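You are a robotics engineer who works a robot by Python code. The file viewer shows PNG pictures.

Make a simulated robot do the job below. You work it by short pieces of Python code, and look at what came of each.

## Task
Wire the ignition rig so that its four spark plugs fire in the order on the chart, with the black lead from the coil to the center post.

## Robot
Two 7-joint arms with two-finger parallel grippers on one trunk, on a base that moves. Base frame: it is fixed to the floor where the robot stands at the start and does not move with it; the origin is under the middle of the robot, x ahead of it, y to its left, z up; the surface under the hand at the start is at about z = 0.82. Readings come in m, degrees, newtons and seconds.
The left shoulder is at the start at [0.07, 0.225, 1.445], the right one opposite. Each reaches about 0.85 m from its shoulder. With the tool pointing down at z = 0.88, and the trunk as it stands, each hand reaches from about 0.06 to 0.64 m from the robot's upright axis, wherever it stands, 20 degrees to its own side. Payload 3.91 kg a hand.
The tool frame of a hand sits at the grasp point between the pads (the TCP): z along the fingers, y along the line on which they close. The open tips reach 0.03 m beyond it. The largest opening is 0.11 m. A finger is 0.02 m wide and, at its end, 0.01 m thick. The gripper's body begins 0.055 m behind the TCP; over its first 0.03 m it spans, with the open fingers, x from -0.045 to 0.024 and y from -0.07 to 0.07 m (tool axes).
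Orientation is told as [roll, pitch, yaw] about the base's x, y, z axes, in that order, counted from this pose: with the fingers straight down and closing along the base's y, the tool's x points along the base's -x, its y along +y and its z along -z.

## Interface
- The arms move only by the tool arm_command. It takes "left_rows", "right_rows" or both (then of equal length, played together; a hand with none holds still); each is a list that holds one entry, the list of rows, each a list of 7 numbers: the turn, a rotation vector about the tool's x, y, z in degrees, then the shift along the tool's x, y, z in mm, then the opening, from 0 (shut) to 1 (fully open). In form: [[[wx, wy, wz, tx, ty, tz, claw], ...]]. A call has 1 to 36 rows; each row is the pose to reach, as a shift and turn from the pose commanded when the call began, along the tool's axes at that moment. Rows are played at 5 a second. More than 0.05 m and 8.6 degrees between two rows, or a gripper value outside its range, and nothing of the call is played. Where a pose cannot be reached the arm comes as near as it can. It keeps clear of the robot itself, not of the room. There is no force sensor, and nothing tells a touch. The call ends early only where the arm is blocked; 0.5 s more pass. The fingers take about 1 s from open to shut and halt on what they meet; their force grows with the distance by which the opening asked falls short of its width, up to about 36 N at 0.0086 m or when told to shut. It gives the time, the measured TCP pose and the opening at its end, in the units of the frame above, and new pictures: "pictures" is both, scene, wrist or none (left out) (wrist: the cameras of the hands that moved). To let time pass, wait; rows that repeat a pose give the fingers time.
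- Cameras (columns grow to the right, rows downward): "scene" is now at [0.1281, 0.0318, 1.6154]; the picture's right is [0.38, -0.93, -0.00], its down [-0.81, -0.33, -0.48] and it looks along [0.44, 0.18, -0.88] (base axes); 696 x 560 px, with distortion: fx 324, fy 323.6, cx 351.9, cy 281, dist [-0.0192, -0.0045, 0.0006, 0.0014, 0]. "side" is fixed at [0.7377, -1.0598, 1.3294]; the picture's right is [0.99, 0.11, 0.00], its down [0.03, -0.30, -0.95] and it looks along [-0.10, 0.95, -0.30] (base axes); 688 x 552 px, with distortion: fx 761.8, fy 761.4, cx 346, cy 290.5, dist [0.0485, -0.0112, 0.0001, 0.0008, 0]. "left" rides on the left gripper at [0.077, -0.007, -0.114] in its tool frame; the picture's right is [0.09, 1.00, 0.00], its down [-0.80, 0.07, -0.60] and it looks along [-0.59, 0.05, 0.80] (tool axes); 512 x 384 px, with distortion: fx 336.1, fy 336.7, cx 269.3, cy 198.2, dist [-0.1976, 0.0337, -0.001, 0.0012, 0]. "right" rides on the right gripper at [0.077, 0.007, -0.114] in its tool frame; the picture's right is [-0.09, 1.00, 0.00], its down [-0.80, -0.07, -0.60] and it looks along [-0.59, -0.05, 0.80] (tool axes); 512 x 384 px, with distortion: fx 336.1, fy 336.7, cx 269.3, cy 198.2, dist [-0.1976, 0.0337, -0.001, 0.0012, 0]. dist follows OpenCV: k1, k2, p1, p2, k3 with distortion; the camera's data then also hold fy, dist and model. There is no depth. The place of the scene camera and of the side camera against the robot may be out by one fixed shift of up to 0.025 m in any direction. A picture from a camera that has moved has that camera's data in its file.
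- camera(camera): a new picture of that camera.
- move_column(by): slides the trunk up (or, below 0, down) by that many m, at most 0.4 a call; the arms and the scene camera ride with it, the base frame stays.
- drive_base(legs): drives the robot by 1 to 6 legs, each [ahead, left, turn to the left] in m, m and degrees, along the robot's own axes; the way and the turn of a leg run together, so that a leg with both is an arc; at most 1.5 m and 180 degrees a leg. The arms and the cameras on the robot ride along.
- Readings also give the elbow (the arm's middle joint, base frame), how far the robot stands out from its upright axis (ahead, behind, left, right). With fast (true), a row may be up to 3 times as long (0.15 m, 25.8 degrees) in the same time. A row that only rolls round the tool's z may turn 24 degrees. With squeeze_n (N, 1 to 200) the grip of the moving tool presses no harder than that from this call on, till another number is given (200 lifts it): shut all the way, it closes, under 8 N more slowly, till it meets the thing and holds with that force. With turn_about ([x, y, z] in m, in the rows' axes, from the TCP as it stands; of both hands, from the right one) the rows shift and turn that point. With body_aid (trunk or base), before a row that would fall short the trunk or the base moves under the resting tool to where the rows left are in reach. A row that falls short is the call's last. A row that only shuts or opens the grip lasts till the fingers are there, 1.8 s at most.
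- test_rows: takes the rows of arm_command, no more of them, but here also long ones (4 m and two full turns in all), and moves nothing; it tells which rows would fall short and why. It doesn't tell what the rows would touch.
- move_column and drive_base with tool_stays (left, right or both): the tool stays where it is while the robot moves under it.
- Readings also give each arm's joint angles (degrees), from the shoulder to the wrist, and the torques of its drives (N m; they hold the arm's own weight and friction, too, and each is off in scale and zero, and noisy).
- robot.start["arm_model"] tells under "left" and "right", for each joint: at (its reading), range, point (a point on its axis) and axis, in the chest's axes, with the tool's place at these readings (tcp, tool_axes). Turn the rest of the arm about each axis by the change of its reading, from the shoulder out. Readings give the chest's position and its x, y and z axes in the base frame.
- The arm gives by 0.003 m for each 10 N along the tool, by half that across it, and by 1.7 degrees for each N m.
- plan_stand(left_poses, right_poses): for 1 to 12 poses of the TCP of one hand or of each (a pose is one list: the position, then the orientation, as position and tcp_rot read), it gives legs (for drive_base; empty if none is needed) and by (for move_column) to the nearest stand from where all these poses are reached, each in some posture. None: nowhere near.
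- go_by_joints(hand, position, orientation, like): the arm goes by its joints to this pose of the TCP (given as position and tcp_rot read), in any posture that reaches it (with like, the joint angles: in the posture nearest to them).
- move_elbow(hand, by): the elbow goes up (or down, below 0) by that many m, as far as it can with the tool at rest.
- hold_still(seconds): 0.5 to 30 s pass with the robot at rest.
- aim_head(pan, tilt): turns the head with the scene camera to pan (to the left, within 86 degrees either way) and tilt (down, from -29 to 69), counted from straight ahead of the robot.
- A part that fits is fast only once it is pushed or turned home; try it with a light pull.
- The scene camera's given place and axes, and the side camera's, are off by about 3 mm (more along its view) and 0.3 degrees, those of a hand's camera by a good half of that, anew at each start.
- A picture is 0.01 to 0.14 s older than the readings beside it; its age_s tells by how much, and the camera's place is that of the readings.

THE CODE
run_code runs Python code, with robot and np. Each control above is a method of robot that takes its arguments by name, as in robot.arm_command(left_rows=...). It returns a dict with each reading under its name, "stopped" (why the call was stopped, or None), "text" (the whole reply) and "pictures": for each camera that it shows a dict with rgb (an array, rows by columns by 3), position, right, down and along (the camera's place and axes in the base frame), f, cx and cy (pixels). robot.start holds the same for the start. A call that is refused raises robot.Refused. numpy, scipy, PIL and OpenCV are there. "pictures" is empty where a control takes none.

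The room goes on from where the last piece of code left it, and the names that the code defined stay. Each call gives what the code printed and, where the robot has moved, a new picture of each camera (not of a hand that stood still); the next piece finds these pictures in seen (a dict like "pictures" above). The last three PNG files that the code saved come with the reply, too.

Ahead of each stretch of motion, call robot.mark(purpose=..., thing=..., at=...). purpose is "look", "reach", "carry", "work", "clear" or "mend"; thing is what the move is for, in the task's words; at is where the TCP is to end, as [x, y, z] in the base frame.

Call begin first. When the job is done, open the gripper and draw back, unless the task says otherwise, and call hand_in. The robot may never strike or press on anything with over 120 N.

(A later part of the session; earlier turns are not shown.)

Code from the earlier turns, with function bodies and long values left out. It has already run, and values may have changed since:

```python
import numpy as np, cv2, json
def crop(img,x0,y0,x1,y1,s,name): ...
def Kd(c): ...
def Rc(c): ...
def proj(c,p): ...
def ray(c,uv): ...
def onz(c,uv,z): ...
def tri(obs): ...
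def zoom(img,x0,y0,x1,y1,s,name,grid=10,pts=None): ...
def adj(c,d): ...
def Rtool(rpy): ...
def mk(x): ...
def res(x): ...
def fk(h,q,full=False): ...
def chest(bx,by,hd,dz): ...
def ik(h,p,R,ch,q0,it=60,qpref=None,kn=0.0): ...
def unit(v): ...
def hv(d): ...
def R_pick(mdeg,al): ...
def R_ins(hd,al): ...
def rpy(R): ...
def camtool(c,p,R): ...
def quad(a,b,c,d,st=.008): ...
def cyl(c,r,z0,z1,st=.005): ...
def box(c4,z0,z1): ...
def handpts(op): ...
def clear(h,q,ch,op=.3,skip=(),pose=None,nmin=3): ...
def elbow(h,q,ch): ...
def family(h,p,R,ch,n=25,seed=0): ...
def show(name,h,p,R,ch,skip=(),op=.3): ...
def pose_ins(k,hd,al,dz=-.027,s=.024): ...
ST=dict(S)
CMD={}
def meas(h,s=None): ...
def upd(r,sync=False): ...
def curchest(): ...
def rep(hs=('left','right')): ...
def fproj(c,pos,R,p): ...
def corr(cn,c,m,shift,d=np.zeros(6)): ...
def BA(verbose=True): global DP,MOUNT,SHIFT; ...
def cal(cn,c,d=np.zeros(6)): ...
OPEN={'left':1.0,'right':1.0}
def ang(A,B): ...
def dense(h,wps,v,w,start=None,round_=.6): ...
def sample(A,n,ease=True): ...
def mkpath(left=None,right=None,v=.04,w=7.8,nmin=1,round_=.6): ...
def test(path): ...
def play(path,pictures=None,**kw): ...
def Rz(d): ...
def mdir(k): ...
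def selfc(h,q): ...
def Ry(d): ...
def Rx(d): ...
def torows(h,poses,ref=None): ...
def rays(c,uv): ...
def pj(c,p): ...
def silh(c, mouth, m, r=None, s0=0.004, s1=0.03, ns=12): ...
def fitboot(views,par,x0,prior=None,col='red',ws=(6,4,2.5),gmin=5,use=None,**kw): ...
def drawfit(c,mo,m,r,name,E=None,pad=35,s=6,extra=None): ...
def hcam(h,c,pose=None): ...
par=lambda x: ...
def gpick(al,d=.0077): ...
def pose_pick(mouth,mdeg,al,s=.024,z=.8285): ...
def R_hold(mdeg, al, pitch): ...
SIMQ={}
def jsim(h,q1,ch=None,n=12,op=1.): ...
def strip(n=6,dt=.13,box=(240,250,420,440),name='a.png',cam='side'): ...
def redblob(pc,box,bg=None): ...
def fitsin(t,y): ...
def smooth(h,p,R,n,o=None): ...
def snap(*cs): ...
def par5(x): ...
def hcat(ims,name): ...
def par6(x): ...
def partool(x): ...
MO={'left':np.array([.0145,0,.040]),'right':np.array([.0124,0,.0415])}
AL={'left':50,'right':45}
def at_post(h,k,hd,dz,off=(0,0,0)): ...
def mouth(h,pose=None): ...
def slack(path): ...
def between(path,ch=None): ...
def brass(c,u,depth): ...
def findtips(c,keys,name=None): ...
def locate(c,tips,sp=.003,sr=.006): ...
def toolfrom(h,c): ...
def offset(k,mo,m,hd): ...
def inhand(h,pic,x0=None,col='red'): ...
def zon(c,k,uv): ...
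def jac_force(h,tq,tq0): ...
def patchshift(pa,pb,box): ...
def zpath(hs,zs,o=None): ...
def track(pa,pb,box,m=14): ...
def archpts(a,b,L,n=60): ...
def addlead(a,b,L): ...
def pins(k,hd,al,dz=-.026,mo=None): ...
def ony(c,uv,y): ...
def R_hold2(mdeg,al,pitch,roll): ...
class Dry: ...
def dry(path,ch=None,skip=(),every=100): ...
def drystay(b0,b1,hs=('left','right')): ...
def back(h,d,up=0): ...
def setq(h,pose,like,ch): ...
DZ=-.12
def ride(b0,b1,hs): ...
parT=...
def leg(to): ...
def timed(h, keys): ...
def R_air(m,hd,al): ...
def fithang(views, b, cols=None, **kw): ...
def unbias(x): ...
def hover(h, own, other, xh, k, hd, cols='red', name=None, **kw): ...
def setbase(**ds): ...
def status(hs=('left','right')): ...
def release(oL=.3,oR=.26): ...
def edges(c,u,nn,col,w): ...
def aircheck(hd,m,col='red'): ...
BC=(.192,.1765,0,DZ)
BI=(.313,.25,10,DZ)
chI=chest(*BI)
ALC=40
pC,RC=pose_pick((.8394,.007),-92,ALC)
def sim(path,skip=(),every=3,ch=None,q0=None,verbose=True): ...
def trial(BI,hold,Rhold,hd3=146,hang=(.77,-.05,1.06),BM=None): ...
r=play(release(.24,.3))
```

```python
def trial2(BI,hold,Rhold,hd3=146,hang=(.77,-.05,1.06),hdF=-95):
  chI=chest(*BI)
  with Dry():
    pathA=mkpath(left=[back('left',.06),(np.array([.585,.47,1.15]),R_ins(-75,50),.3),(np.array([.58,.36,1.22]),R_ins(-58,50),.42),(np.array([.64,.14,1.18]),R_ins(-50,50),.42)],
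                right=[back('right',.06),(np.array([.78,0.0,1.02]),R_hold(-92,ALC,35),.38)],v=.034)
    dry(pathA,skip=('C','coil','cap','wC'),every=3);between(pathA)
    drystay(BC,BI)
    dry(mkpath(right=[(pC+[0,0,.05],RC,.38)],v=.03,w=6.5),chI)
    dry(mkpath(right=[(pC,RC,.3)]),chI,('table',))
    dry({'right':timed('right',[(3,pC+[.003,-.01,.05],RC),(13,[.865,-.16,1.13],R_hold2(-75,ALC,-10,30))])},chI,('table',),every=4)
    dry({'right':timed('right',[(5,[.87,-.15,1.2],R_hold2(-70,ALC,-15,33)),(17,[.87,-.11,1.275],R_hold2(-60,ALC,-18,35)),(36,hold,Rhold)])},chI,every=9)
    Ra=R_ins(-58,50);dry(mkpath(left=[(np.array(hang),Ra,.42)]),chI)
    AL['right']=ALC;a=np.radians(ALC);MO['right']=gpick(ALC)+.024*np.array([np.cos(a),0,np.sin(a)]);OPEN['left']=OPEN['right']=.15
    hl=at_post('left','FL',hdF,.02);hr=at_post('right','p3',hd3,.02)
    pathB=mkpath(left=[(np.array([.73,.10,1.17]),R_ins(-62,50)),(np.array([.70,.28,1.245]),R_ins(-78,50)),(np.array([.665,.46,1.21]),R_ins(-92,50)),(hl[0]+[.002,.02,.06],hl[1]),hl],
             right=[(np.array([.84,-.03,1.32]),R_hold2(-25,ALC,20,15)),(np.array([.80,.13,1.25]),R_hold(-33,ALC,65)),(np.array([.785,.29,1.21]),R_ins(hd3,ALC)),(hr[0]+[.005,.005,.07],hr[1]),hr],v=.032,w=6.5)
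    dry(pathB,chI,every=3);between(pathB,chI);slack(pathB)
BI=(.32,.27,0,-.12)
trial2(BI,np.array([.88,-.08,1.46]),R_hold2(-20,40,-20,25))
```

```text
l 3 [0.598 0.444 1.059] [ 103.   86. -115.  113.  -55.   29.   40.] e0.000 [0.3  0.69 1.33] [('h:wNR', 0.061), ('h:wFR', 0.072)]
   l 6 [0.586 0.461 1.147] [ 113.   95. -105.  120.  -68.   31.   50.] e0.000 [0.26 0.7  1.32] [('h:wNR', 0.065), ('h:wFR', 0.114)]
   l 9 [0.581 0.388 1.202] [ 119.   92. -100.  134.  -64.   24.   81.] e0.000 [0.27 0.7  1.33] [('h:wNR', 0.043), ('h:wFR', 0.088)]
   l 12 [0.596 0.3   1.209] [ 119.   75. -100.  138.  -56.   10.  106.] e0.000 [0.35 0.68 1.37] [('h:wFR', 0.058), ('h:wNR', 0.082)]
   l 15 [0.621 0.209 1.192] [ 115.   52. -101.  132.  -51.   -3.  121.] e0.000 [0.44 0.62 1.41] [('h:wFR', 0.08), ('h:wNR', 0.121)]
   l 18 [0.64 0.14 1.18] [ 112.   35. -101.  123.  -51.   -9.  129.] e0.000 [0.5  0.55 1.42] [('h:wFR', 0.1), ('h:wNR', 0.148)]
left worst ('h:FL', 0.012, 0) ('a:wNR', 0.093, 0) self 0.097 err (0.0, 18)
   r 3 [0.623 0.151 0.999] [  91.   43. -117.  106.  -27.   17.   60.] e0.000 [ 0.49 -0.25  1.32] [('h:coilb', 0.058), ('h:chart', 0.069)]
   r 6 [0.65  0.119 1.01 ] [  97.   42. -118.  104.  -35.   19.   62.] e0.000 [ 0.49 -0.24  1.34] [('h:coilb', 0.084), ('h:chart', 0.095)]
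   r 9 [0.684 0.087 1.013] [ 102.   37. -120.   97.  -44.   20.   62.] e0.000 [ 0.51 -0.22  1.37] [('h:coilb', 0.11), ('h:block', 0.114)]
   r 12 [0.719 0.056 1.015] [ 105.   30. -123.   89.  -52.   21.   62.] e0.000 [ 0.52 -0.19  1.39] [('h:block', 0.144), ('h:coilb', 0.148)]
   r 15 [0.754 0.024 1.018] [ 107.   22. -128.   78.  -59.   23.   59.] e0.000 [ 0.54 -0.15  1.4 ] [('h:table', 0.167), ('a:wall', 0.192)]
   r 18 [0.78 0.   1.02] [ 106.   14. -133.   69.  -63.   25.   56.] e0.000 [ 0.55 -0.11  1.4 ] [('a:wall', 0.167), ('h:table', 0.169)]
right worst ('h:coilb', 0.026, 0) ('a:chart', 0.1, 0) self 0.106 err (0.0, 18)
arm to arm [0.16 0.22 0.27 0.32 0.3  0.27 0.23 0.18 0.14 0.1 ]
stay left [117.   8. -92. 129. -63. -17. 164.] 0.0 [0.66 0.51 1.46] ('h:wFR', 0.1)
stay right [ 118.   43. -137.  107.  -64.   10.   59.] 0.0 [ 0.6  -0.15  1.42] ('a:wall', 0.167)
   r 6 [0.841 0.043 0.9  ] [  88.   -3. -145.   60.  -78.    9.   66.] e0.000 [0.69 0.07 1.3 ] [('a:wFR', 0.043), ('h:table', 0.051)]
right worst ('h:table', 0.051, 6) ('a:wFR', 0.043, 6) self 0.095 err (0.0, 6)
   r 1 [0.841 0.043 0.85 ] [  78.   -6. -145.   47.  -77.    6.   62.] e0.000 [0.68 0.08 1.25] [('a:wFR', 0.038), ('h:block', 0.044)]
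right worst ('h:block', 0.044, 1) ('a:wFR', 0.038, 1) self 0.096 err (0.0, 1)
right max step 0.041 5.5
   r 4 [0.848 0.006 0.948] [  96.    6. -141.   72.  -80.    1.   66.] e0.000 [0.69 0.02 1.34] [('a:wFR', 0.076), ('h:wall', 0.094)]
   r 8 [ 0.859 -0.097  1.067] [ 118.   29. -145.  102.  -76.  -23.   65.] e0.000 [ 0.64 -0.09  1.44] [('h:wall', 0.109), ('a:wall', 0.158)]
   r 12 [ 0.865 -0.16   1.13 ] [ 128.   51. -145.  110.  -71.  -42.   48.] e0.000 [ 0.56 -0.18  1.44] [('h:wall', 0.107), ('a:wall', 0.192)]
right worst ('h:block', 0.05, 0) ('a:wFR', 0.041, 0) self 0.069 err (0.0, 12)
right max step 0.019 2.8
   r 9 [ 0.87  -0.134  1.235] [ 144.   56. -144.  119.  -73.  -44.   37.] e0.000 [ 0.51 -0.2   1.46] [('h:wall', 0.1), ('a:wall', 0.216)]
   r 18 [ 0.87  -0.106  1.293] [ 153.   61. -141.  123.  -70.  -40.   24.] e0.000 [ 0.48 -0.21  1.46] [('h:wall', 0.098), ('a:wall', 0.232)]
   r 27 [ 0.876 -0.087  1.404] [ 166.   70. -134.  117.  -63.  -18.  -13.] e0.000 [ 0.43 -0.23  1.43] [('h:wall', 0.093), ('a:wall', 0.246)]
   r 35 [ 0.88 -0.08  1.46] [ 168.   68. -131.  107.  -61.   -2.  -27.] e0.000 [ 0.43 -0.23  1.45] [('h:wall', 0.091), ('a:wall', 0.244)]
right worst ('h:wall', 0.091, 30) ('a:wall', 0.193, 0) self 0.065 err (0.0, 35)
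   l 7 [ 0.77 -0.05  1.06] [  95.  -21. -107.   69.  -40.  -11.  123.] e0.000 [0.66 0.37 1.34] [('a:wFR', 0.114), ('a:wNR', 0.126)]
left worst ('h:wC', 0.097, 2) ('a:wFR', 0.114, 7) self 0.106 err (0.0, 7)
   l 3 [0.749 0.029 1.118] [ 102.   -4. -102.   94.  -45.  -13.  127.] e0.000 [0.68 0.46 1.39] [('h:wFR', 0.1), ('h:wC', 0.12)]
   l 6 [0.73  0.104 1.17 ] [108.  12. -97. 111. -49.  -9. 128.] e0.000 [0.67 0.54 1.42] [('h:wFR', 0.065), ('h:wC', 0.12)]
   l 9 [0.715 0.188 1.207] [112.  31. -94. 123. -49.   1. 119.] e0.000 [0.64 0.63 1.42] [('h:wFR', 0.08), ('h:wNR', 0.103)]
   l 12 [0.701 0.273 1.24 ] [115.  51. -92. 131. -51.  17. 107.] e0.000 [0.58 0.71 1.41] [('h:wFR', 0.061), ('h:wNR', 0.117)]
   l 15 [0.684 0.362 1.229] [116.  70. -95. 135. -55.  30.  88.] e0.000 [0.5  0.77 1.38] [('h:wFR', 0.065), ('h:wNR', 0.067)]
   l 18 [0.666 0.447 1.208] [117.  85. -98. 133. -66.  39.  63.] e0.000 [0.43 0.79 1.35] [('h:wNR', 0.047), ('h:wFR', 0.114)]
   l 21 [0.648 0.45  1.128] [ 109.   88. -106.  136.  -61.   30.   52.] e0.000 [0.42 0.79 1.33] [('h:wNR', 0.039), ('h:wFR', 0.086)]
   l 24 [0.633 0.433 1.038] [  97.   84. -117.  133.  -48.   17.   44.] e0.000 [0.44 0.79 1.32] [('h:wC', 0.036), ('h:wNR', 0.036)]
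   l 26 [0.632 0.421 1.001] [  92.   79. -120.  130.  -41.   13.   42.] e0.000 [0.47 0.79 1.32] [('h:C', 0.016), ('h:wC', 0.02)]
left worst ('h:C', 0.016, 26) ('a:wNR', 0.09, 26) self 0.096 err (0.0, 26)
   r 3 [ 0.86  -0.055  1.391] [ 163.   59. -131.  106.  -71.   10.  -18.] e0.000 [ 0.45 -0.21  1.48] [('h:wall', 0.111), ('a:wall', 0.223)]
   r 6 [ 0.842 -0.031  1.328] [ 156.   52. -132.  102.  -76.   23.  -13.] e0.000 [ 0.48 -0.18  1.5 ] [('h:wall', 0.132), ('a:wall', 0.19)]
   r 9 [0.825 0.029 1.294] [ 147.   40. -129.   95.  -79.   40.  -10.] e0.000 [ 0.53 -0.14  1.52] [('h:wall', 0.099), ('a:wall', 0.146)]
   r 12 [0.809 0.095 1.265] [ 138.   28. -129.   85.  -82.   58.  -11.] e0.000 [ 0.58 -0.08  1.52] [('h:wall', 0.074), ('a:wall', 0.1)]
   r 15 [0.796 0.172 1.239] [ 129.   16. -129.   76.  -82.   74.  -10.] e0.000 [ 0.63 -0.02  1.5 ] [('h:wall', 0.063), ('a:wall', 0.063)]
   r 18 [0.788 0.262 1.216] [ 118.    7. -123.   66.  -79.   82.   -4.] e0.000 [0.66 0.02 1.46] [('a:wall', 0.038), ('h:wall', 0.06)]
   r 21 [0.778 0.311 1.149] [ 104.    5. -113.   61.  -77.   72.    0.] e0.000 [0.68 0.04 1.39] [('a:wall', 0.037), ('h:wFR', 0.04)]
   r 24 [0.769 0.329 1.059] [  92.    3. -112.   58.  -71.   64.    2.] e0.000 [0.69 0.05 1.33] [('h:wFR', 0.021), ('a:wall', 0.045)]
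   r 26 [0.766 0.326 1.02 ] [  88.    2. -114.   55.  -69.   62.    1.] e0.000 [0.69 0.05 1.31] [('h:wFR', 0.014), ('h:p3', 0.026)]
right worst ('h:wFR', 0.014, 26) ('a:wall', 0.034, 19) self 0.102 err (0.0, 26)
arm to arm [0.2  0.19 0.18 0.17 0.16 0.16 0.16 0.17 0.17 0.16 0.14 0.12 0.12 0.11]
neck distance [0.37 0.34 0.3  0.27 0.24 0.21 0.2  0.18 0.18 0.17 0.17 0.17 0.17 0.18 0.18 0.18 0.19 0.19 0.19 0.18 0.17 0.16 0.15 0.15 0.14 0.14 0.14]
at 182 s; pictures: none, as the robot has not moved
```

```python
def pad(h,n): return [(CMD[h][0],CMD[h][1],OPEN[h])]*n
def mkA():
    return mkpath(left=[back('left',.06),(np.array([.585,.465,1.12]),R_ins(-86,50),.3),(np.array([.575,.47,1.21]),R_ins(-86,50),.42)],
                right=[back('right',.06),(np.array([.635,.03,1.03]),R_hold(-89,ALC,60),.34),(np.array([.67,-.07,1.01]),R_hold(-92,ALC,25),.38)],v=.034)
def mklift():
    R=timed('right',[(3,CMD['right'][0]+[.003,-.01,.05],CMD['right'][1]),(13,[.865,-.16,1.13],R_hold2(-75,ALC,-10,30)),(18,[.87,-.15,1.2],R_hold2(-70,ALC,-15,33)),(30,[.87,-.11,1.275],R_hold2(-60,ALC,-18,35)),(49,[.88,-.08,1.46],R_hold2(-20,40,-20,25))])
    L=timed('left',[(12,*CMD['left']),(23,[.705,.37,1.24],R_ins(-80,50)),(33,[.71,.20,1.22],R_ins(-68,50)),(49,[.72,.03,1.12],R_ins(-58,50))])
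    return {'left':L,'right':R}
chI=chest(*BI)
with Dry():
    pA=mkA();dry(pA,skip=('C','coil','cap','wC'),every=3);between(pA)
    ride(BC,BI,('left','right'));print(CMD['left'][0],CMD['right'][0])
    p=mkpath(right=[(pC+[0,0,.05],RC,.38)],v=.03,w=6.5);p['left']=pad('left',len(p['right']));dry(p,chI,every=2);between(p,chI)
    dry(mkpath(right=[(pC,RC,.3)]),chI,('table',))
    p=mklift();dry(p,chI,('table',),every=6);between(p,chI)
    Ra=R_ins(-58,50);dry(mkpath(left=[(np.array([.77,-.05,1.06]),Ra,.42)]),chI)
```

```text
l 3 [0.6   0.438 1.036] [ 101.   82. -116.  111.  -52.   29.   36.] e0.000 [0.32 0.69 1.33] [('h:wNR', 0.057), ('h:wFR', 0.062)]
   l 6 [0.588 0.46  1.106] [ 109.   88. -110.  113.  -66.   34.   36.] e0.000 [0.29 0.69 1.33] [('h:wNR', 0.07), ('h:wFR', 0.097)]
   l 9 [0.578 0.468 1.179] [ 117.   90. -103.  114.  -79.   40.   37.] e0.000 [0.28 0.7  1.33] [('h:wNR', 0.072), ('h:wFR', 0.129)]
   l 11 [0.575 0.47  1.21 ] [ 163.   88. -145.  114.  -82.   43.   38.] e0.001 [0.28 0.69 1.34] [('h:wNR', 0.087), ('h:wFR', 0.146)]
left worst ('h:FL', 0.012, 0) ('a:wNR', 0.091, 0) self 0.109 err (0.001, 11)
   r 3 [0.626 0.104 1.016] [  98.   48. -119.  110.  -36.   17.   61.] e0.000 [ 0.48 -0.26  1.35] [('h:chart', 0.074), ('h:coilb', 0.097)]
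   r 6 [0.64  0.018 1.027] [ 109.   47. -123.  110.  -54.   13.   63.] e0.000 [ 0.47 -0.26  1.39] [('h:chart', 0.105), ('h:table', 0.175)]
   r 9 [ 0.661 -0.044  1.015] [ 111.   36. -129.  103.  -67.    9.   64.] e0.000 [ 0.5  -0.22  1.41] [('h:chart', 0.126), ('h:table', 0.164)]
   r 11 [ 0.67 -0.07  1.01] [ 111.   31. -132.   99.  -71.    7.   65.] e0.000 [ 0.51 -0.19  1.41] [('h:chart', 0.138), ('h:table', 0.158)]
right worst ('h:coilb', 0.029, 0) ('a:chart', 0.103, 0) self 0.1 err (0.0, 11)
arm to arm [0.17 0.24 0.33 0.34 0.34 0.34]
[0.703  0.5635 1.21  ] [0.798  0.0235 1.01  ]
   r 2 [0.819 0.033 0.955] [ 101.   15. -136.   84.  -74.    5.   68.] e0.000 [ 0.68 -0.02  1.37] [('a:wFR', 0.095), ('h:table', 0.104)]
   r 4 [0.837 0.041 0.908] [  89.    0. -142.   64.  -78.    7.   66.] e0.000 [0.69 0.05 1.31] [('a:wFR', 0.05), ('h:table', 0.059)]
   r 5 [0.841 0.043 0.9  ] [  87.   -2. -143.   59.  -79.    7.   65.] e0.000 [0.69 0.07 1.29] [('a:wFR', 0.046), ('h:table', 0.051)]
right worst ('h:table', 0.051, 5) ('a:wFR', 0.046, 5) self 0.094 err (0.0, 5)
   l 2 [0.703 0.564 1.21 ] [ 164.   89. -145.  115.  -82.   43.   40.] e0.002 [0.41 0.79 1.34] [('h:wNR', 0.138), ('h:poster', 0.145)]
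   l 4 [0.703 0.564 1.21 ] [ 164.   89. -145.  115.  -82.   43.   40.] e0.002 [0.41 0.79 1.34] [('h:wNR', 0.138), ('h:poster', 0.145)]
   l 5 [0.703 0.564 1.21 ] [ 164.   89. -145.  115.  -82.   43.   40.] e0.002 [0.41 0.79 1.34] [('h:wNR', 0.138), ('h:poster', 0.145)]
left worst ('h:wNR', 0.138, 0) ('a:poster', 0.195, 0) self 0.107 err (0.002, 5)
arm to arm [0.34 0.34 0.31]
   r 1 [0.841 0.043 0.85 ] [  78.   -6. -145.   47.  -77.    6.   62.] e0.000 [0.68 0.08 1.25] [('a:wFR', 0.038), ('h:block', 0.044)]
right worst ('h:block', 0.044, 1) ('a:wFR', 0.038, 1) self 0.096 err (0.0, 1)
right max step 0.038 5.1
left max step 0.024 1.4
   l 6 [0.703 0.564 1.21 ] [ 164.   89. -145.  115.  -82.   43.   40.] e0.002 [0.41 0.79 1.34] [('h:wNR', 0.138), ('h:poster', 0.145)]
   l 12 [0.703 0.56  1.211] [ 164.   89. -145.  116.  -82.   43.   40.] e0.001 [0.41 0.79 1.34] [('h:wNR', 0.136), ('h:poster', 0.148)]
   l 18 [0.704 0.456 1.231] [ 161.   78. -142.  129.  -57.   40.   72.] e0.000 [0.43 0.79 1.39] [('h:wNR', 0.069), ('h:wFR', 0.131)]
   l 24 [0.706 0.334 1.239] [ 149.   57. -131.  134.  -33.   28.  103.] e0.000 [0.49 0.74 1.47] [('h:wFR', 0.058), ('h:wNR', 0.098)]
   l 30 [0.709 0.229 1.226] [ 140.   34. -121.  130.  -27.   11.  126.] e0.000 [0.56 0.65 1.52] [('h:wFR', 0.073), ('h:wNR', 0.108)]
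   l 36 [0.713 0.143 1.198] [ 134.   15. -116.  121.  -28.    1.  139.] e0.000 [0.61 0.55 1.53] [('h:wFR', 0.075), ('h:wNR', 0.124)]
   l 42 [0.718 0.065 1.148] [ 127.   -4. -115.  108.  -30.   -6.  147.] e0.000 [0.64 0.46 1.5 ] [('h:wFR', 0.093), ('h:wC', 0.112)]
   l 48 [0.72 0.03 1.12] [ 123.  -12. -116.  100.  -31.   -8.  149.] e0.000 [0.64 0.42 1.48] [('h:wC', 0.11), ('h:wFR', 0.119)]
left worst ('h:wFR', 0.054, 25) ('a:wFR', 0.132, 40) self 0.092 err (0.002, 11)
   r 6 [ 0.852 -0.042  0.992] [ 105.   16. -143.   86.  -77.   -8.   68.] e0.000 [ 0.68 -0.03  1.39] [('h:wall', 0.099), ('a:wFR', 0.116)]
   r 12 [ 0.865 -0.16   1.13 ] [ 128.   51. -145.  110.  -71.  -42.   48.] e0.000 [ 0.56 -0.18  1.44] [('h:wall', 0.107), ('a:wall', 0.192)]
   r 18 [ 0.87  -0.147  1.209] [ 140.   55. -144.  116.  -73.  -45.   40.] e0.000 [ 0.52 -0.19  1.45] [('h:wall', 0.101), ('a:wall', 0.208)]
   r 24 [ 0.87  -0.126  1.245] [ 145.   56. -143.  120.  -73.  -44.   36.] e0.000 [ 0.51 -0.2   1.46] [('h:wall', 0.099), ('a:wall', 0.219)]
   r 30 [ 0.87  -0.108  1.283] [ 151.   60. -141.  122.  -71.  -41.   27.] e0.000 [ 0.48 -0.21  1.46] [('h:wall', 0.099), ('a:wall', 0.23)]
   r 36 [ 0.873 -0.095  1.353] [ 161.   68. -138.  121.  -65.  -30.    2.] e0.000 [ 0.44 -0.23  1.44] [('h:wall', 0.095), ('a:wall', 0.243)]
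   r 42 [ 0.878 -0.084  1.426] [ 167.   70. -133.  113.  -62.  -12.  -19.] e0.000 [ 0.43 -0.23  1.44] [('h:wall', 0.092), ('a:wall', 0.246)]
   r 48 [ 0.88 -0.08  1.46] [ 168.   68. -131.  107.  -61.   -2.  -27.] e0.000 [ 0.43 -0.23  1.45] [('h:wall', 0.091), ('a:wall', 0.244)]
right worst ('h:block', 0.05, 0) ('a:wFR', 0.041, 0) self 0.065 err (0.0, 48)
arm to arm [0.32 0.32 0.34 0.34 0.34 0.34 0.34 0.34 0.34 0.34 0.34 0.33 0.29 0.26 0.23 0.2  0.18 0.17 0.18 0.19 0.2  0.19 0.18 0.17 0.17]
   l 4 [ 0.77 -0.05  1.06] [  95.  -21. -107.   69.  -40.  -11.  123.] e0.000 [0.66 0.37 1.34] [('a:wFR', 0.114), ('a:wNR', 0.127)]
left worst ('h:wC', 0.113, 0) ('a:wFR', 0.114, 4) self 0.106 err (0.0, 4)
at 182 s; pictures: none, as the robot has not moved
```

```python
def mkA():
    return mkpath(left=[back('left',.06),(np.array([.587,.455,1.12]),R_ins(-80,50),.3),(np.array([.578,.435,1.215]),R_ins(-72,50),.42)],
                right=[back('right',.06),(np.array([.635,.03,1.03]),R_hold(-89,ALC,60),.34),(np.array([.67,-.07,1.01]),R_hold(-92,ALC,25),.38)],v=.034)
with Dry():
    pA=mkA();dry(pA,skip=('C','coil','cap','wC'),every=3);between(pA)
    print([round(p[2],2) for p in pA['left']],[round(p[2],2) for p in pA['right']])
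    ride(BC,BI,('left','right'))
    p=mkpath(right=[(pC+[0,0,.05],RC,.38)],v=.03,w=6.5);dry(p,chI,every=100)
    dry(mkpath(right=[(pC,RC,.3)]),chI,('table',))
    p=mklift();dry(p,chI,('table',),every=12);between(p,chI)
pA=mkA();t=test(pA)
```

```text
l 3 [0.6   0.436 1.038] [ 101.   83. -116.  111.  -51.   29.   38.] e0.000 [0.31 0.69 1.33] [('h:wNR', 0.055), ('h:wFR', 0.061)]
   l 6 [0.589 0.451 1.111] [ 109.   91. -109.  117.  -64.   31.   43.] e0.000 [0.27 0.7  1.33] [('h:wNR', 0.062), ('h:wFR', 0.091)]
   l 9 [0.581 0.441 1.184] [ 117.   93. -101.  123.  -71.   33.   56.] e0.000 [0.26 0.7  1.32] [('h:wNR', 0.055), ('h:wFR', 0.113)]
   l 11 [0.578 0.435 1.215] [120.  93. -98. 125. -73.  35.  62.] e0.000 [0.26 0.7  1.33] [('h:wNR', 0.072), ('h:wFR', 0.126)]
left worst ('h:FL', 0.012, 0) ('a:wNR', 0.091, 0) self 0.099 err (0.0, 11)
   r 3 [0.626 0.104 1.016] [  98.   48. -119.  110.  -36.   17.   61.] e0.000 [ 0.48 -0.26  1.35] [('h:chart', 0.074), ('h:coilb', 0.097)]
   r 6 [0.64  0.018 1.027] [ 109.   47. -123.  110.  -54.   13.   63.] e0.000 [ 0.47 -0.26  1.39] [('h:chart', 0.105), ('h:table', 0.175)]
   r 9 [ 0.661 -0.044  1.015] [ 111.   36. -129.  103.  -67.    9.   64.] e0.000 [ 0.5  -0.22  1.41] [('h:chart', 0.126), ('h:table', 0.164)]
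   r 11 [ 0.67 -0.07  1.01] [ 111.   31. -132.   99.  -71.    7.   65.] e0.000 [ 0.51 -0.19  1.41] [('h:chart', 0.138), ('h:table', 0.158)]
right worst ('h:coilb', 0.029, 0) ('a:chart', 0.103, 0) self 0.1 err (0.0, 11)
arm to arm [0.17 0.24 0.32 0.34 0.34 0.34]
[0.24, 0.24, 0.24, 0.25, 0.27, 0.28, 0.3, 0.32, 0.35, 0.38, 0.41, 0.42] [0.3, 0.3, 0.31, 0.31, 0.33, 0.34, 0.34, 0.35, 0.36, 0.37, 0.38, 0.38]
   r 5 [0.841 0.043 0.9  ] [  87.   -2. -143.   59.  -79.    7.   65.] e0.000 [0.69 0.07 1.29] [('a:wFR', 0.046), ('h:table', 0.051)]
right worst ('h:table', 0.051, 5) ('a:wFR', 0.046, 5) self 0.094 err (0.0, 5)
   r 1 [0.841 0.043 0.85 ] [  78.   -6. -145.   47.  -77.    6.   62.] e0.000 [0.68 0.08 1.25] [('a:wFR', 0.038), ('h:block', 0.044)]
right worst ('h:block', 0.044, 1) ('a:wFR', 0.038, 1) self 0.096 err (0.0, 1)
right max step 0.038 5.1
left max step 0.019 1.6
   l 12 [0.706 0.526 1.216] [120.  93. -98. 127. -73.  35.  64.] e0.000 [0.39 0.79 1.32] [('h:wNR', 0.102), ('a:poster', 0.232)]
   l 24 [0.705 0.337 1.239] [118.  64. -96. 132. -53.  25.  96.] e0.000 [0.53 0.75 1.4 ] [('h:wFR', 0.059), ('h:wNR', 0.096)]
   l 36 [0.713 0.143 1.198] [113.  20. -96. 119. -49.  -5. 129.] e0.000 [0.66 0.58 1.44] [('h:wFR', 0.075), ('h:wNR', 0.124)]
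   l 48 [0.72 0.03 1.12] [ 105.   -5. -102.   98.  -47.  -16.  135.] e0.000 [0.68 0.45 1.4 ] [('h:wC', 0.11), ('h:wFR', 0.119)]
left worst ('h:wFR', 0.053, 26) ('a:wFR', 0.132, 40) self 0.096 err (0.0, 48)
   r 12 [ 0.865 -0.16   1.13 ] [ 128.   51. -145.  110.  -71.  -42.   48.] e0.000 [ 0.56 -0.18  1.44] [('h:wall', 0.107), ('a:wall', 0.192)]
   r 24 [ 0.87  -0.126  1.245] [ 145.   56. -143.  120.  -73.  -44.   36.] e0.000 [ 0.51 -0.2   1.46] [('h:wall', 0.099), ('a:wall', 0.219)]
   r 36 [ 0.873 -0.095  1.353] [ 161.   68. -138.  121.  -65.  -30.    2.] e0.000 [ 0.44 -0.23  1.44] [('h:wall', 0.095), ('a:wall', 0.243)]
   r 48 [ 0.88 -0.08  1.46] [ 168.   68. -131.  107.  -61.   -2.  -27.] e0.000 [ 0.43 -0.23  1.45] [('h:wall', 0.091), ('a:wall', 0.244)]
right worst ('h:block', 0.05, 0) ('a:wFR', 0.041, 0) self 0.065 err (0.0, 48)
arm to arm [0.29 0.29 0.3  0.34 0.34 0.34 0.34 0.34 0.34 0.34 0.34 0.33 0.29 0.26 0.23 0.2  0.18 0.17 0.18 0.19 0.2  0.19 0.18 0.18 0.18]
TEST every row is in reach
at 182 s; pictures: scene, side
```

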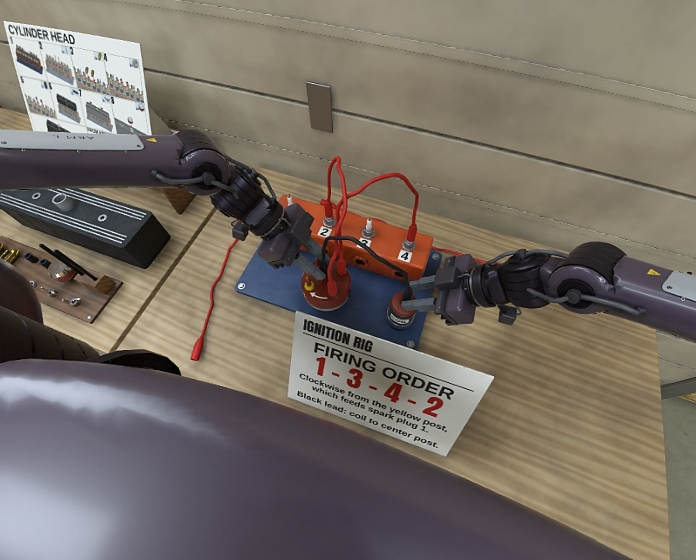

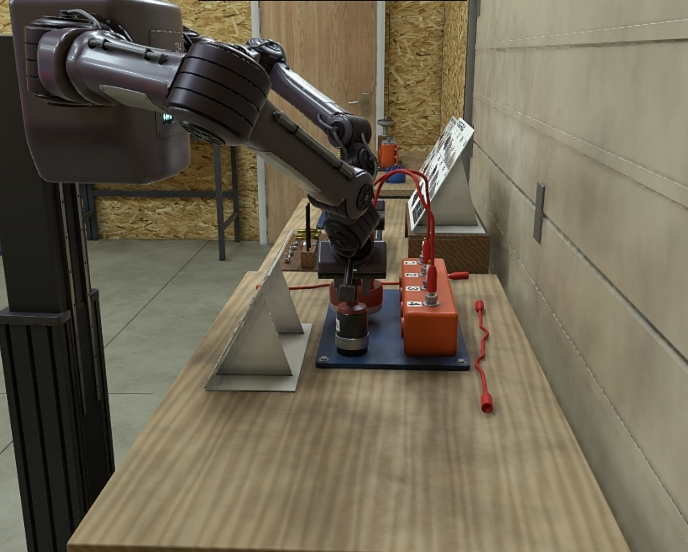

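```python
robot.mark(purpose='clear',thing='black lead',at=[float(v) for v in pA['left'][-1][0]])
print(play(pA));rep()
V=snap('side','scene');cs=cal('side',V['side'])
pts=np.array([[.147,.1765-.06,.82],[.147,.1765+.06,.82],[.275,.21,.82],[.275,.33,.82],[.32,.28,.82]])
zoom(cs['rgb'],0,240,300,440,4,'a.png',20,pj(cs,pts))
for uv in[(245,275),(200,345),(150,425),(68,545)]:print(onz(cs,uv,.82))
```

```text
True
t 185.5 base [0.1921, 0.1765, 0.0] chest [0.1966, 0.1731, 1.3234]
left [0.5774, 0.4361, 1.2151] [0.1, -40.0, -72.2] open 0.0455 q [114.9, 94.0, -91.7, 126.3, -73.9, 35.4, 63.0] elbow [0.2612, 0.6969, 1.324] cmd-meas mm [ 0.6 -1.1 -0.1]
right [0.6697, -0.0718, 1.0094] [-0.1, 14.7, 87.9] open 0.0415 q [112.6, 31.6, -132.6, 100.8, -70.7, 7.4, 65.8] elbow [0.5128, -0.1971, 1.4098] cmd-meas mm [0.3 1.8 0.6]
[0.3002 0.7098 0.82  ]
[0.3268 0.2354 0.82  ]
[ 0.347  -0.0857  0.82  ]
[ 0.3575 -0.3697  0.82  ]
at 186 s; pictures: scene, right, left, side, a.png
```

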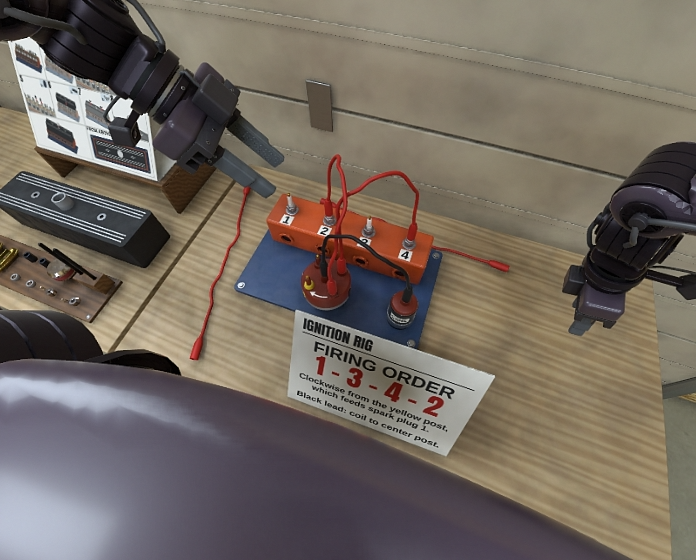

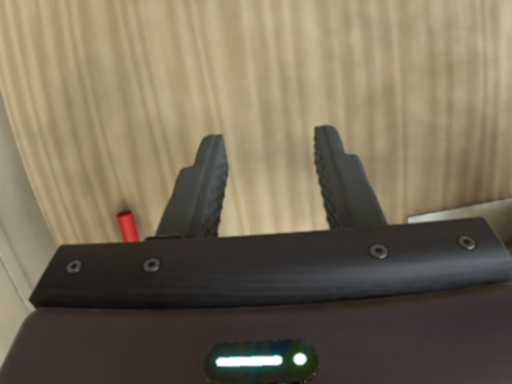

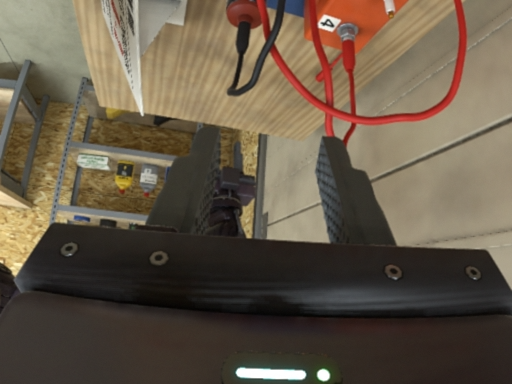

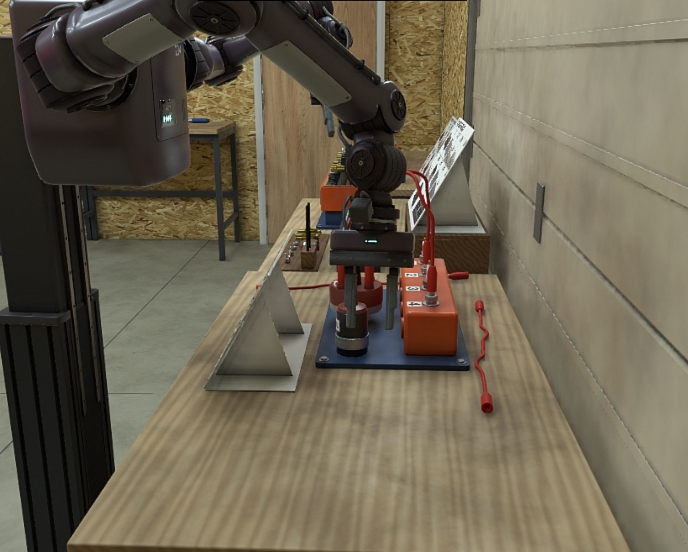

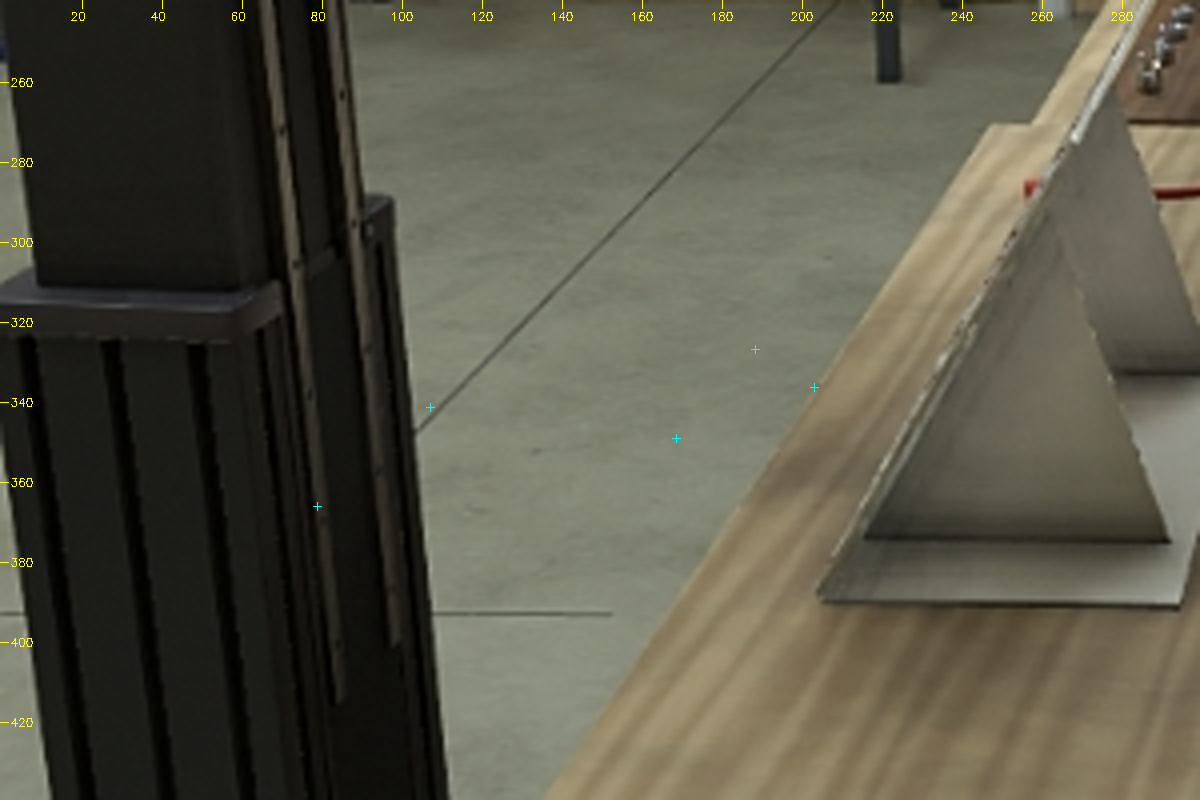

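```python
VA0={k:cal(k,v) for k,v in V.items()}
robot.mark(purpose='reach',thing='red lead behind the block',at=[float(v) for v in pC+[0,0,.05]])
old={h:(CMD[h][0].copy(),CMD[h][1].copy()) for h in CMD}
r=upd(robot.drive_base(legs=leg(BI[:3])));print(r['text'][:400])
b=ST['robot x, y, heading'];BN=(b[0],b[1],b[2],DZ)
ride(BC,BN,('left','right'));BC=BN;rep()
```

```text
time: 187.5
left_position: [0.7057, 0.5317, 1.2143]
left_tcp_rot: [0.0, -40.0, -72.2]
left_opening: 0.0455
left_joint angles: [114.8, 93.9, -91.7, 126.3, -73.9, 35.4, 63.0]
left_joint torques: [7.03, -3.78, 7.42, -0.7, 1.14, 0.5, 0.04]
left_elbow: [0.3854, 0.7937, 1.3231]
right_position: [0.7974, 0.0244, 1.0094]
right_tcp_rot: [0.1, 14.7, 88.0]
right_opening: 0.0415
right_joint angles: [112.5, 31.
t 187.5 base [0.3183, 0.2644, 0.4] chest [0.3254, 0.2676, 1.3244]
left [0.7057, 0.5317, 1.2143] [0.0, -40.0, -72.2] open 0.0455 q [114.8, 93.9, -91.7, 126.3, -73.9, 35.4, 63.0] elbow [0.3854, 0.7937, 1.3231] cmd-meas mm [-3.2 -6.1  0.7]
right [0.7974, 0.0244, 1.0094] [0.1, 14.7, 88.0] open 0.0415 q [112.5, 31.5, -132.6, 100.7, -70.6, 7.4, 65.7] elbow [0.6382, -0.1033, 1.4135] cmd-meas mm [ 0.6 -3.2  0.6]
at 187 s; pictures: scene, right, left, side
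```

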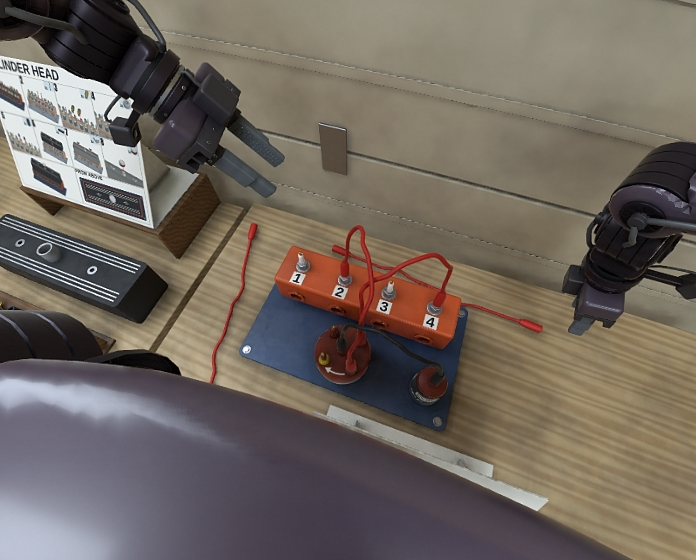

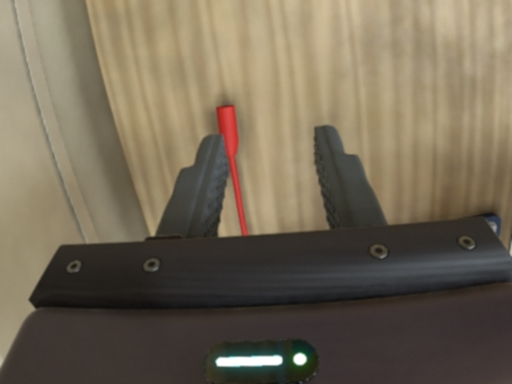

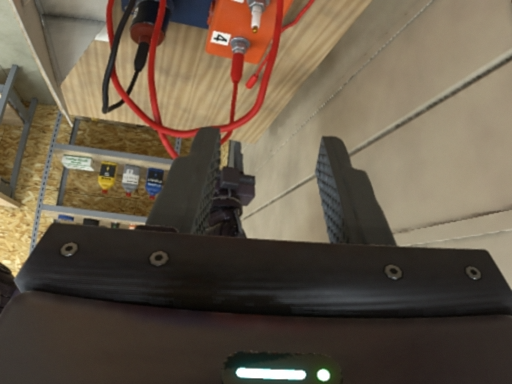

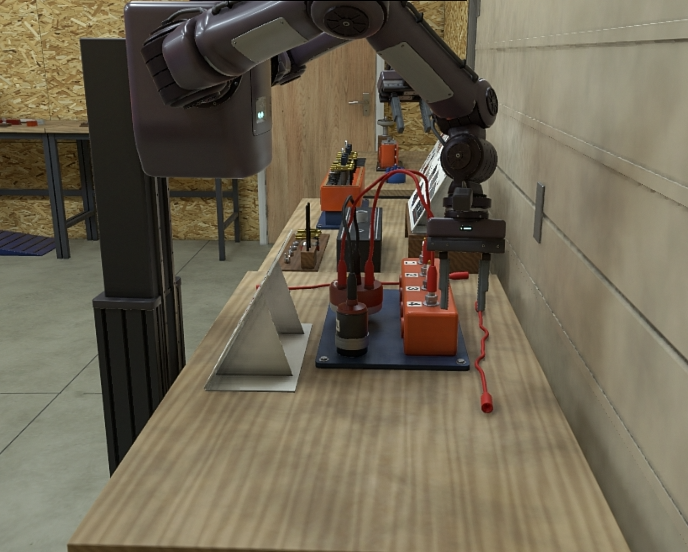

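```python
dl=np.array([.128,.0958,0])
for h in CMD: CMD[h]=(old[h][0]+dl,old[h][1])
BC=(.32,.2723,0,DZ);chI=chest(*BC);rep()
V=snap('side','scene','right');cs=cal('side',V['side']);cc=cal('scene',V['scene']);cr=hcam('right',V['right'])
tp=findtips(cc,['Y','FL','p1','p3'])
x0=[.8394,.007,-92,.8285]
for vs in([cr],[cc],[cs],[cr,cc,cs]):
    x,D=fitboot(vs,parT,x0,np.array([.01,.01,10,.001]),ws=(8,4,2.5))
hcat([drawfit(c,*parT(x),None,pad=25,s=6) for c in(cr,cc,cs)],'a.png')
```

```text
t 187.5 base [0.3183, 0.2644, 0.4] chest [0.3254, 0.2676, 1.3244]
left [0.7057, 0.5317, 1.2143] [0.0, -40.0, -72.2] open 0.0455 q [114.8, 93.9, -91.7, 126.3, -73.9, 35.4, 63.0] elbow [0.3854, 0.7937, 1.3231] cmd-meas mm [ 0.3 -0.9  0.7]
right [0.7974, 0.0244, 1.0094] [0.1, 14.7, 88.0] open 0.0415 q [112.5, 31.5, -132.6, 100.7, -70.6, 7.4, 65.7] elbow [0.6382, -0.1033, 1.4135] cmd-meas mm [0.6 1.4 0.6]
  Y [322.  353.2] [323.7 360.1] area 10.77
  FL [333.  326.5] [334. 328.] area 0.14
  p1 [299.4 252.2] [300. 251.] area 0.16
  p3 [390.7 280.9] [391.4 281.2] area 0.72
fit [  0.8415   0.0083 -92.0581   0.8231] n [31] med res px 0.06
fit [  0.8394   0.0052 -92.1504   0.8284] n [31] med res px 0.1
fit [  0.8387   0.0059 -92.7076   0.8283] n [31] med res px 0.1
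fit [  0.8409   0.0078 -88.8579   0.8278] n [31, 31, 31] med res px 0.43
at 187 s; pictures: a.png
```

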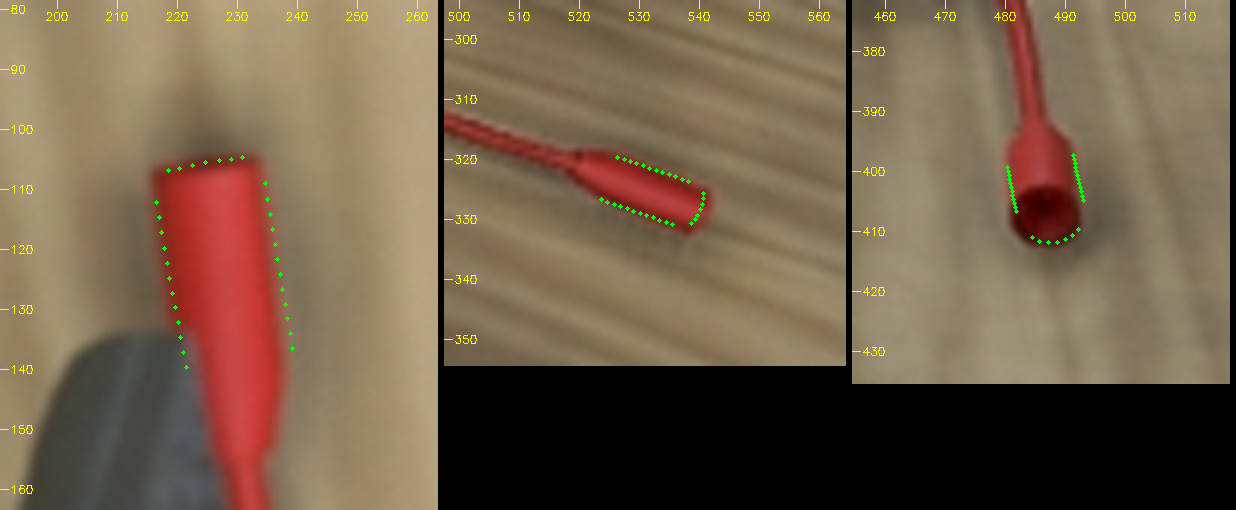

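```python
pC,RC=pose_pick((.8405,.0075),-92,ALC,z=.829)
p=mkpath(right=[(pC+[0,0,.045],RC,.36)],v=.03,w=6.5);sim(p,every=100);test(p)
robot.mark(purpose='reach',thing='red lead behind the block',at=[float(v) for v in pC])
print(play(p));rep(('right',))
V=snap('right');cr=hcam('right',V['right'])
x,D=fitboot([cr],parT,[.8405,.0075,-92,.8285],np.array([.01,.01,10,.01]),ws=(12,8,4,2.5))
drawfit(cr,*parT(x),None,name='a.png',pad=50,s=4);
x2,D=fitboot([cr],parT,[.8405,.0075,-92,.8285],np.array([.01,.01,10,.0001]),ws=(12,8,4,2.5))
```

```text
r 5 [0.842 0.043 0.896] [  87.   -4. -144.   57.  -78.    9.   65.] e0.000 [0.69 0.07 1.29] [('a:wFR', 0.044), ('h:table', 0.046)]
right worst ('h:table', 0.046, 5) ('a:wFR', 0.044, 5) self 0.095 err (0.0, 5)
TEST every row is in reach
True
t 189.6 base [0.3183, 0.2644, 0.4] chest [0.3245, 0.2667, 1.3241]
right [0.842, 0.0411, 0.8947] [-0.1, 39.7, 87.8] open 0.0395 q [87.1, -1.6, -142.3, 59.5, -78.9, 6.6, 65.1] elbow [0.6899, 0.0636, 1.2926] cmd-meas mm [-0.3  2.   1. ]
fit [  0.8409   0.0072 -91.997    0.8292] n [31] med res px 0.09
Traceback (most recent call last):
  File "code96", line 7, in <module>
    drawfit(cr,*parT(x),None,name='a.png',pad=50,s=4);
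    ~~~~~~~^^^^^^^^^^^^^^^^^^^^^^^^^^^^^^^^^^^^^^^^^^
TypeError: drawfit() got multiple values for argument 'name'
at 190 s; pictures: scene, right, side
```

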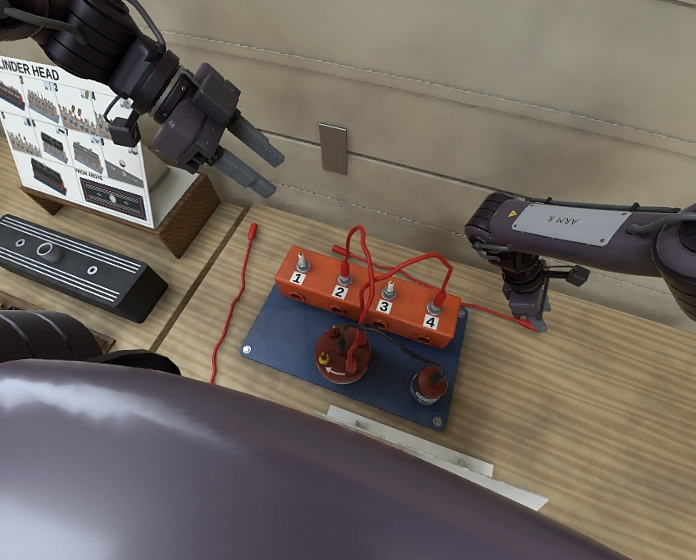

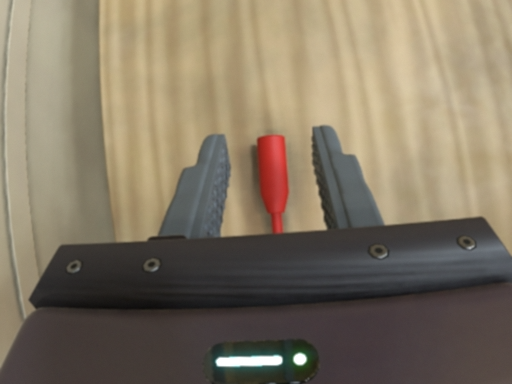

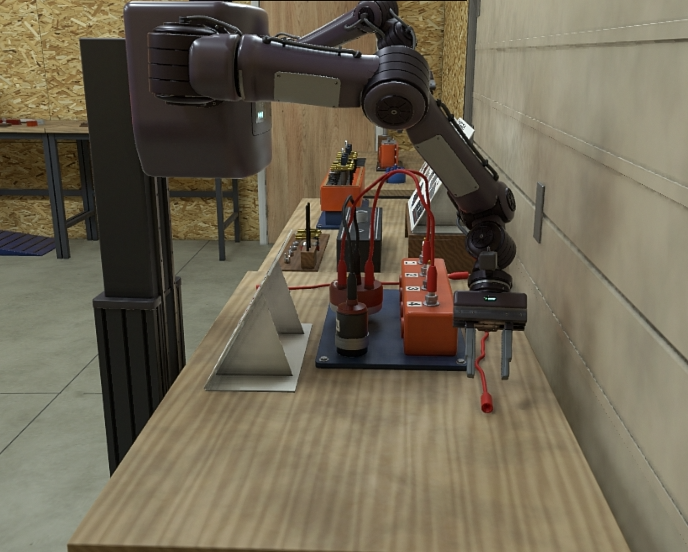

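```python
pC,RC=pose_pick(x[:2],x[2],ALC,z=.8291)
p=mkpath(right=[(pC,RC,.3)],v=.016);p['right'].append((pC,RC,0.0));print(len(p['right']))
print(play(p));rep(('right',))
AL['right']=ALC;a=np.radians(ALC);MO['right']=gpick(ALC)+.024*np.array([np.cos(a),0,np.sin(a)])
V=snap('right');xr=inhand('right',V['right']);print(MO['right'])
```

```text
6
True
t 192.0 base [0.3183, 0.2644, 0.4] chest [0.3241, 0.267, 1.3241]
right [0.8413, 0.042, 0.8503] [0.0, 39.7, 87.9] open 0.0155 q [79.0, -4.9, -145.0, 48.6, -76.3, 6.6, 62.7] elbow [0.6776, 0.079, 1.25] cmd-meas mm [0.8 0.8 0.5]
fit [ 0.0134  0.0007  0.0385 40.0084  0.0052] n [23] med res px 0.11
[0.0133 0.     0.0395]
at 192 s; pictures: scene, right, side
```

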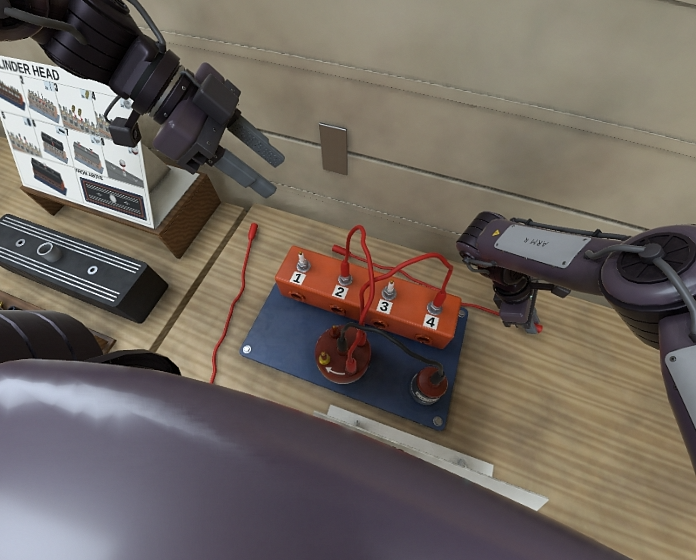

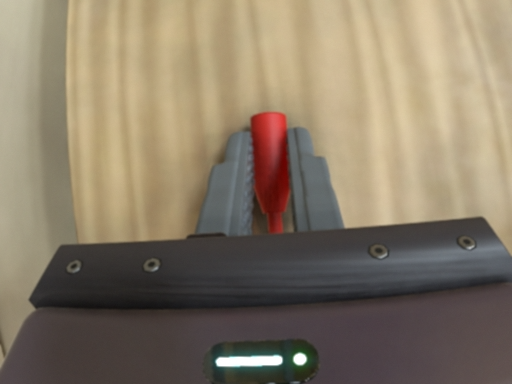

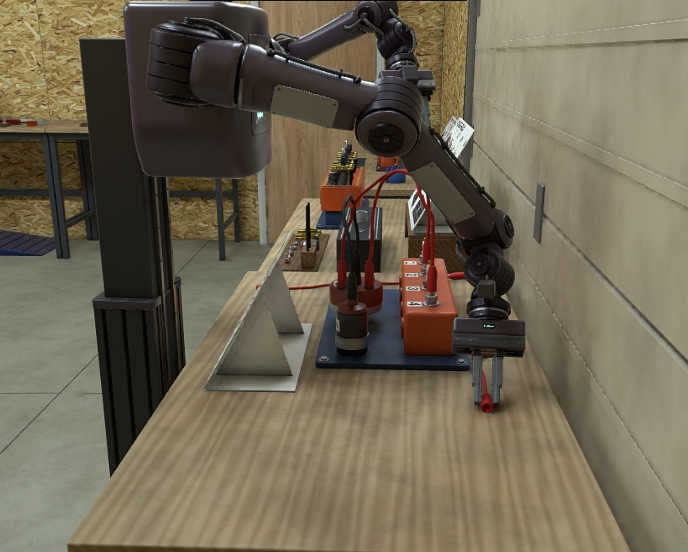

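```python
def lift1(): return {'right':timed('right',[(3,CMD['right'][0]+[.003,-.01,.05],CMD['right'][1]),(13,[.865,-.16,1.13],R_hold2(-75,ALC,-10,30))])}
def lift2():
    R=timed('right',[(5,[.87,-.15,1.2],R_hold2(-70,ALC,-15,33)),(17,[.87,-.11,1.275],R_hold2(-60,ALC,-18,35)),(36,[.88,-.08,1.455],R_hold2(-20,40,-20,25))])
    L=timed('left',[(10,[.705,.37,1.24],R_ins(-72,50)),(21,[.705,.21,1.22],R_ins(-65,50)),(36,[.705,.06,1.13],R_ins(-58,50))])
    return {'left':L,'right':R}
with Dry():
    dry(lift1(),None,('table',));p=lift2();dry(p,every=12);between(p)
p=lift1();t=test(p)
if 'every row' in t:
    robot.mark(purpose='carry',thing='red lead for plug 3',at=[.88,-.08,1.455])
    print(play(p));rep(('right',));p2=lift2();test(p2)
```

```text
right max step 0.041 5.5
   r 12 [ 0.865 -0.16   1.13 ] [ 128.   50. -145.  110.  -72.  -42.   50.] e0.000 [ 0.56 -0.18  1.44] [('h:wall', 0.121), ('a:wall', 0.192)]
right worst ('h:block', 0.051, 0) ('a:wFR', 0.041, 0) self 0.07 err (0.0, 12)
right max step 0.019 2.8
left max step 0.022 0.8
   l 12 [0.705 0.324 1.238] [114.  62. -90. 134. -55.  18. 105.] e0.000 [0.53 0.75 1.39] [('h:wFR', 0.054), ('h:wNR', 0.108)]
   l 24 [0.705 0.158 1.198] [111.  24. -93. 122. -53.  -6. 130.] e0.000 [0.65 0.59 1.42] [('h:wFR', 0.077), ('h:wNR', 0.115)]
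   l 35 [0.705 0.06  1.13 ] [104.   1. -99. 106. -50. -18. 135.] e0.000 [0.68 0.48 1.4 ] [('h:wC', 0.096), ('h:wFR', 0.106)]
left worst ('h:wFR', 0.053, 13) ('a:wFR', 0.128, 29) self 0.095 err (0.0, 35)
   r 12 [ 0.87  -0.122  1.25 ] [ 146.   55. -143.  120.  -73.  -43.   37.] e0.000 [ 0.51 -0.2   1.47] [('h:wall', 0.11), ('a:wall', 0.221)]
   r 24 [ 0.874 -0.093  1.364] [ 163.   68. -137.  121.  -64.  -27.   -1.] e0.000 [ 0.44 -0.23  1.44] [('h:wall', 0.102), ('a:wall', 0.244)]
   r 35 [ 0.88  -0.08   1.455] [ 168.   68. -131.  108.  -61.   -3.  -27.] e0.000 [ 0.43 -0.23  1.45] [('h:wall', 0.095), ('a:wall', 0.244)]
right worst ('h:wall', 0.095, 32) ('a:wall', 0.193, 0) self 0.066 err (0.0, 35)
arm to arm [0.34 0.34 0.34 0.34 0.34 0.31 0.28 0.25 0.23 0.21 0.2  0.19 0.2  0.21 0.2  0.19 0.18 0.17]
right max step 0.041 5.5
TEST every row is in reach
True
t 195.1 base [0.3183, 0.2644, 0.4] chest [0.323, 0.265, 1.3226]
right [0.8638, -0.1632, 1.1278] [-42.1, 42.7, 79.0] open 0.0155 q [129.4, 51.3, -145.7, 111.2, -71.5, -42.2, 49.0] elbow [0.5514, -0.1877, 1.4339] cmd-meas mm [1.2 3.2 2.2]
right max step 0.019 2.8
left max step 0.022 0.8
TEST every row is in reach
at 195 s; pictures: scene, right, side
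```

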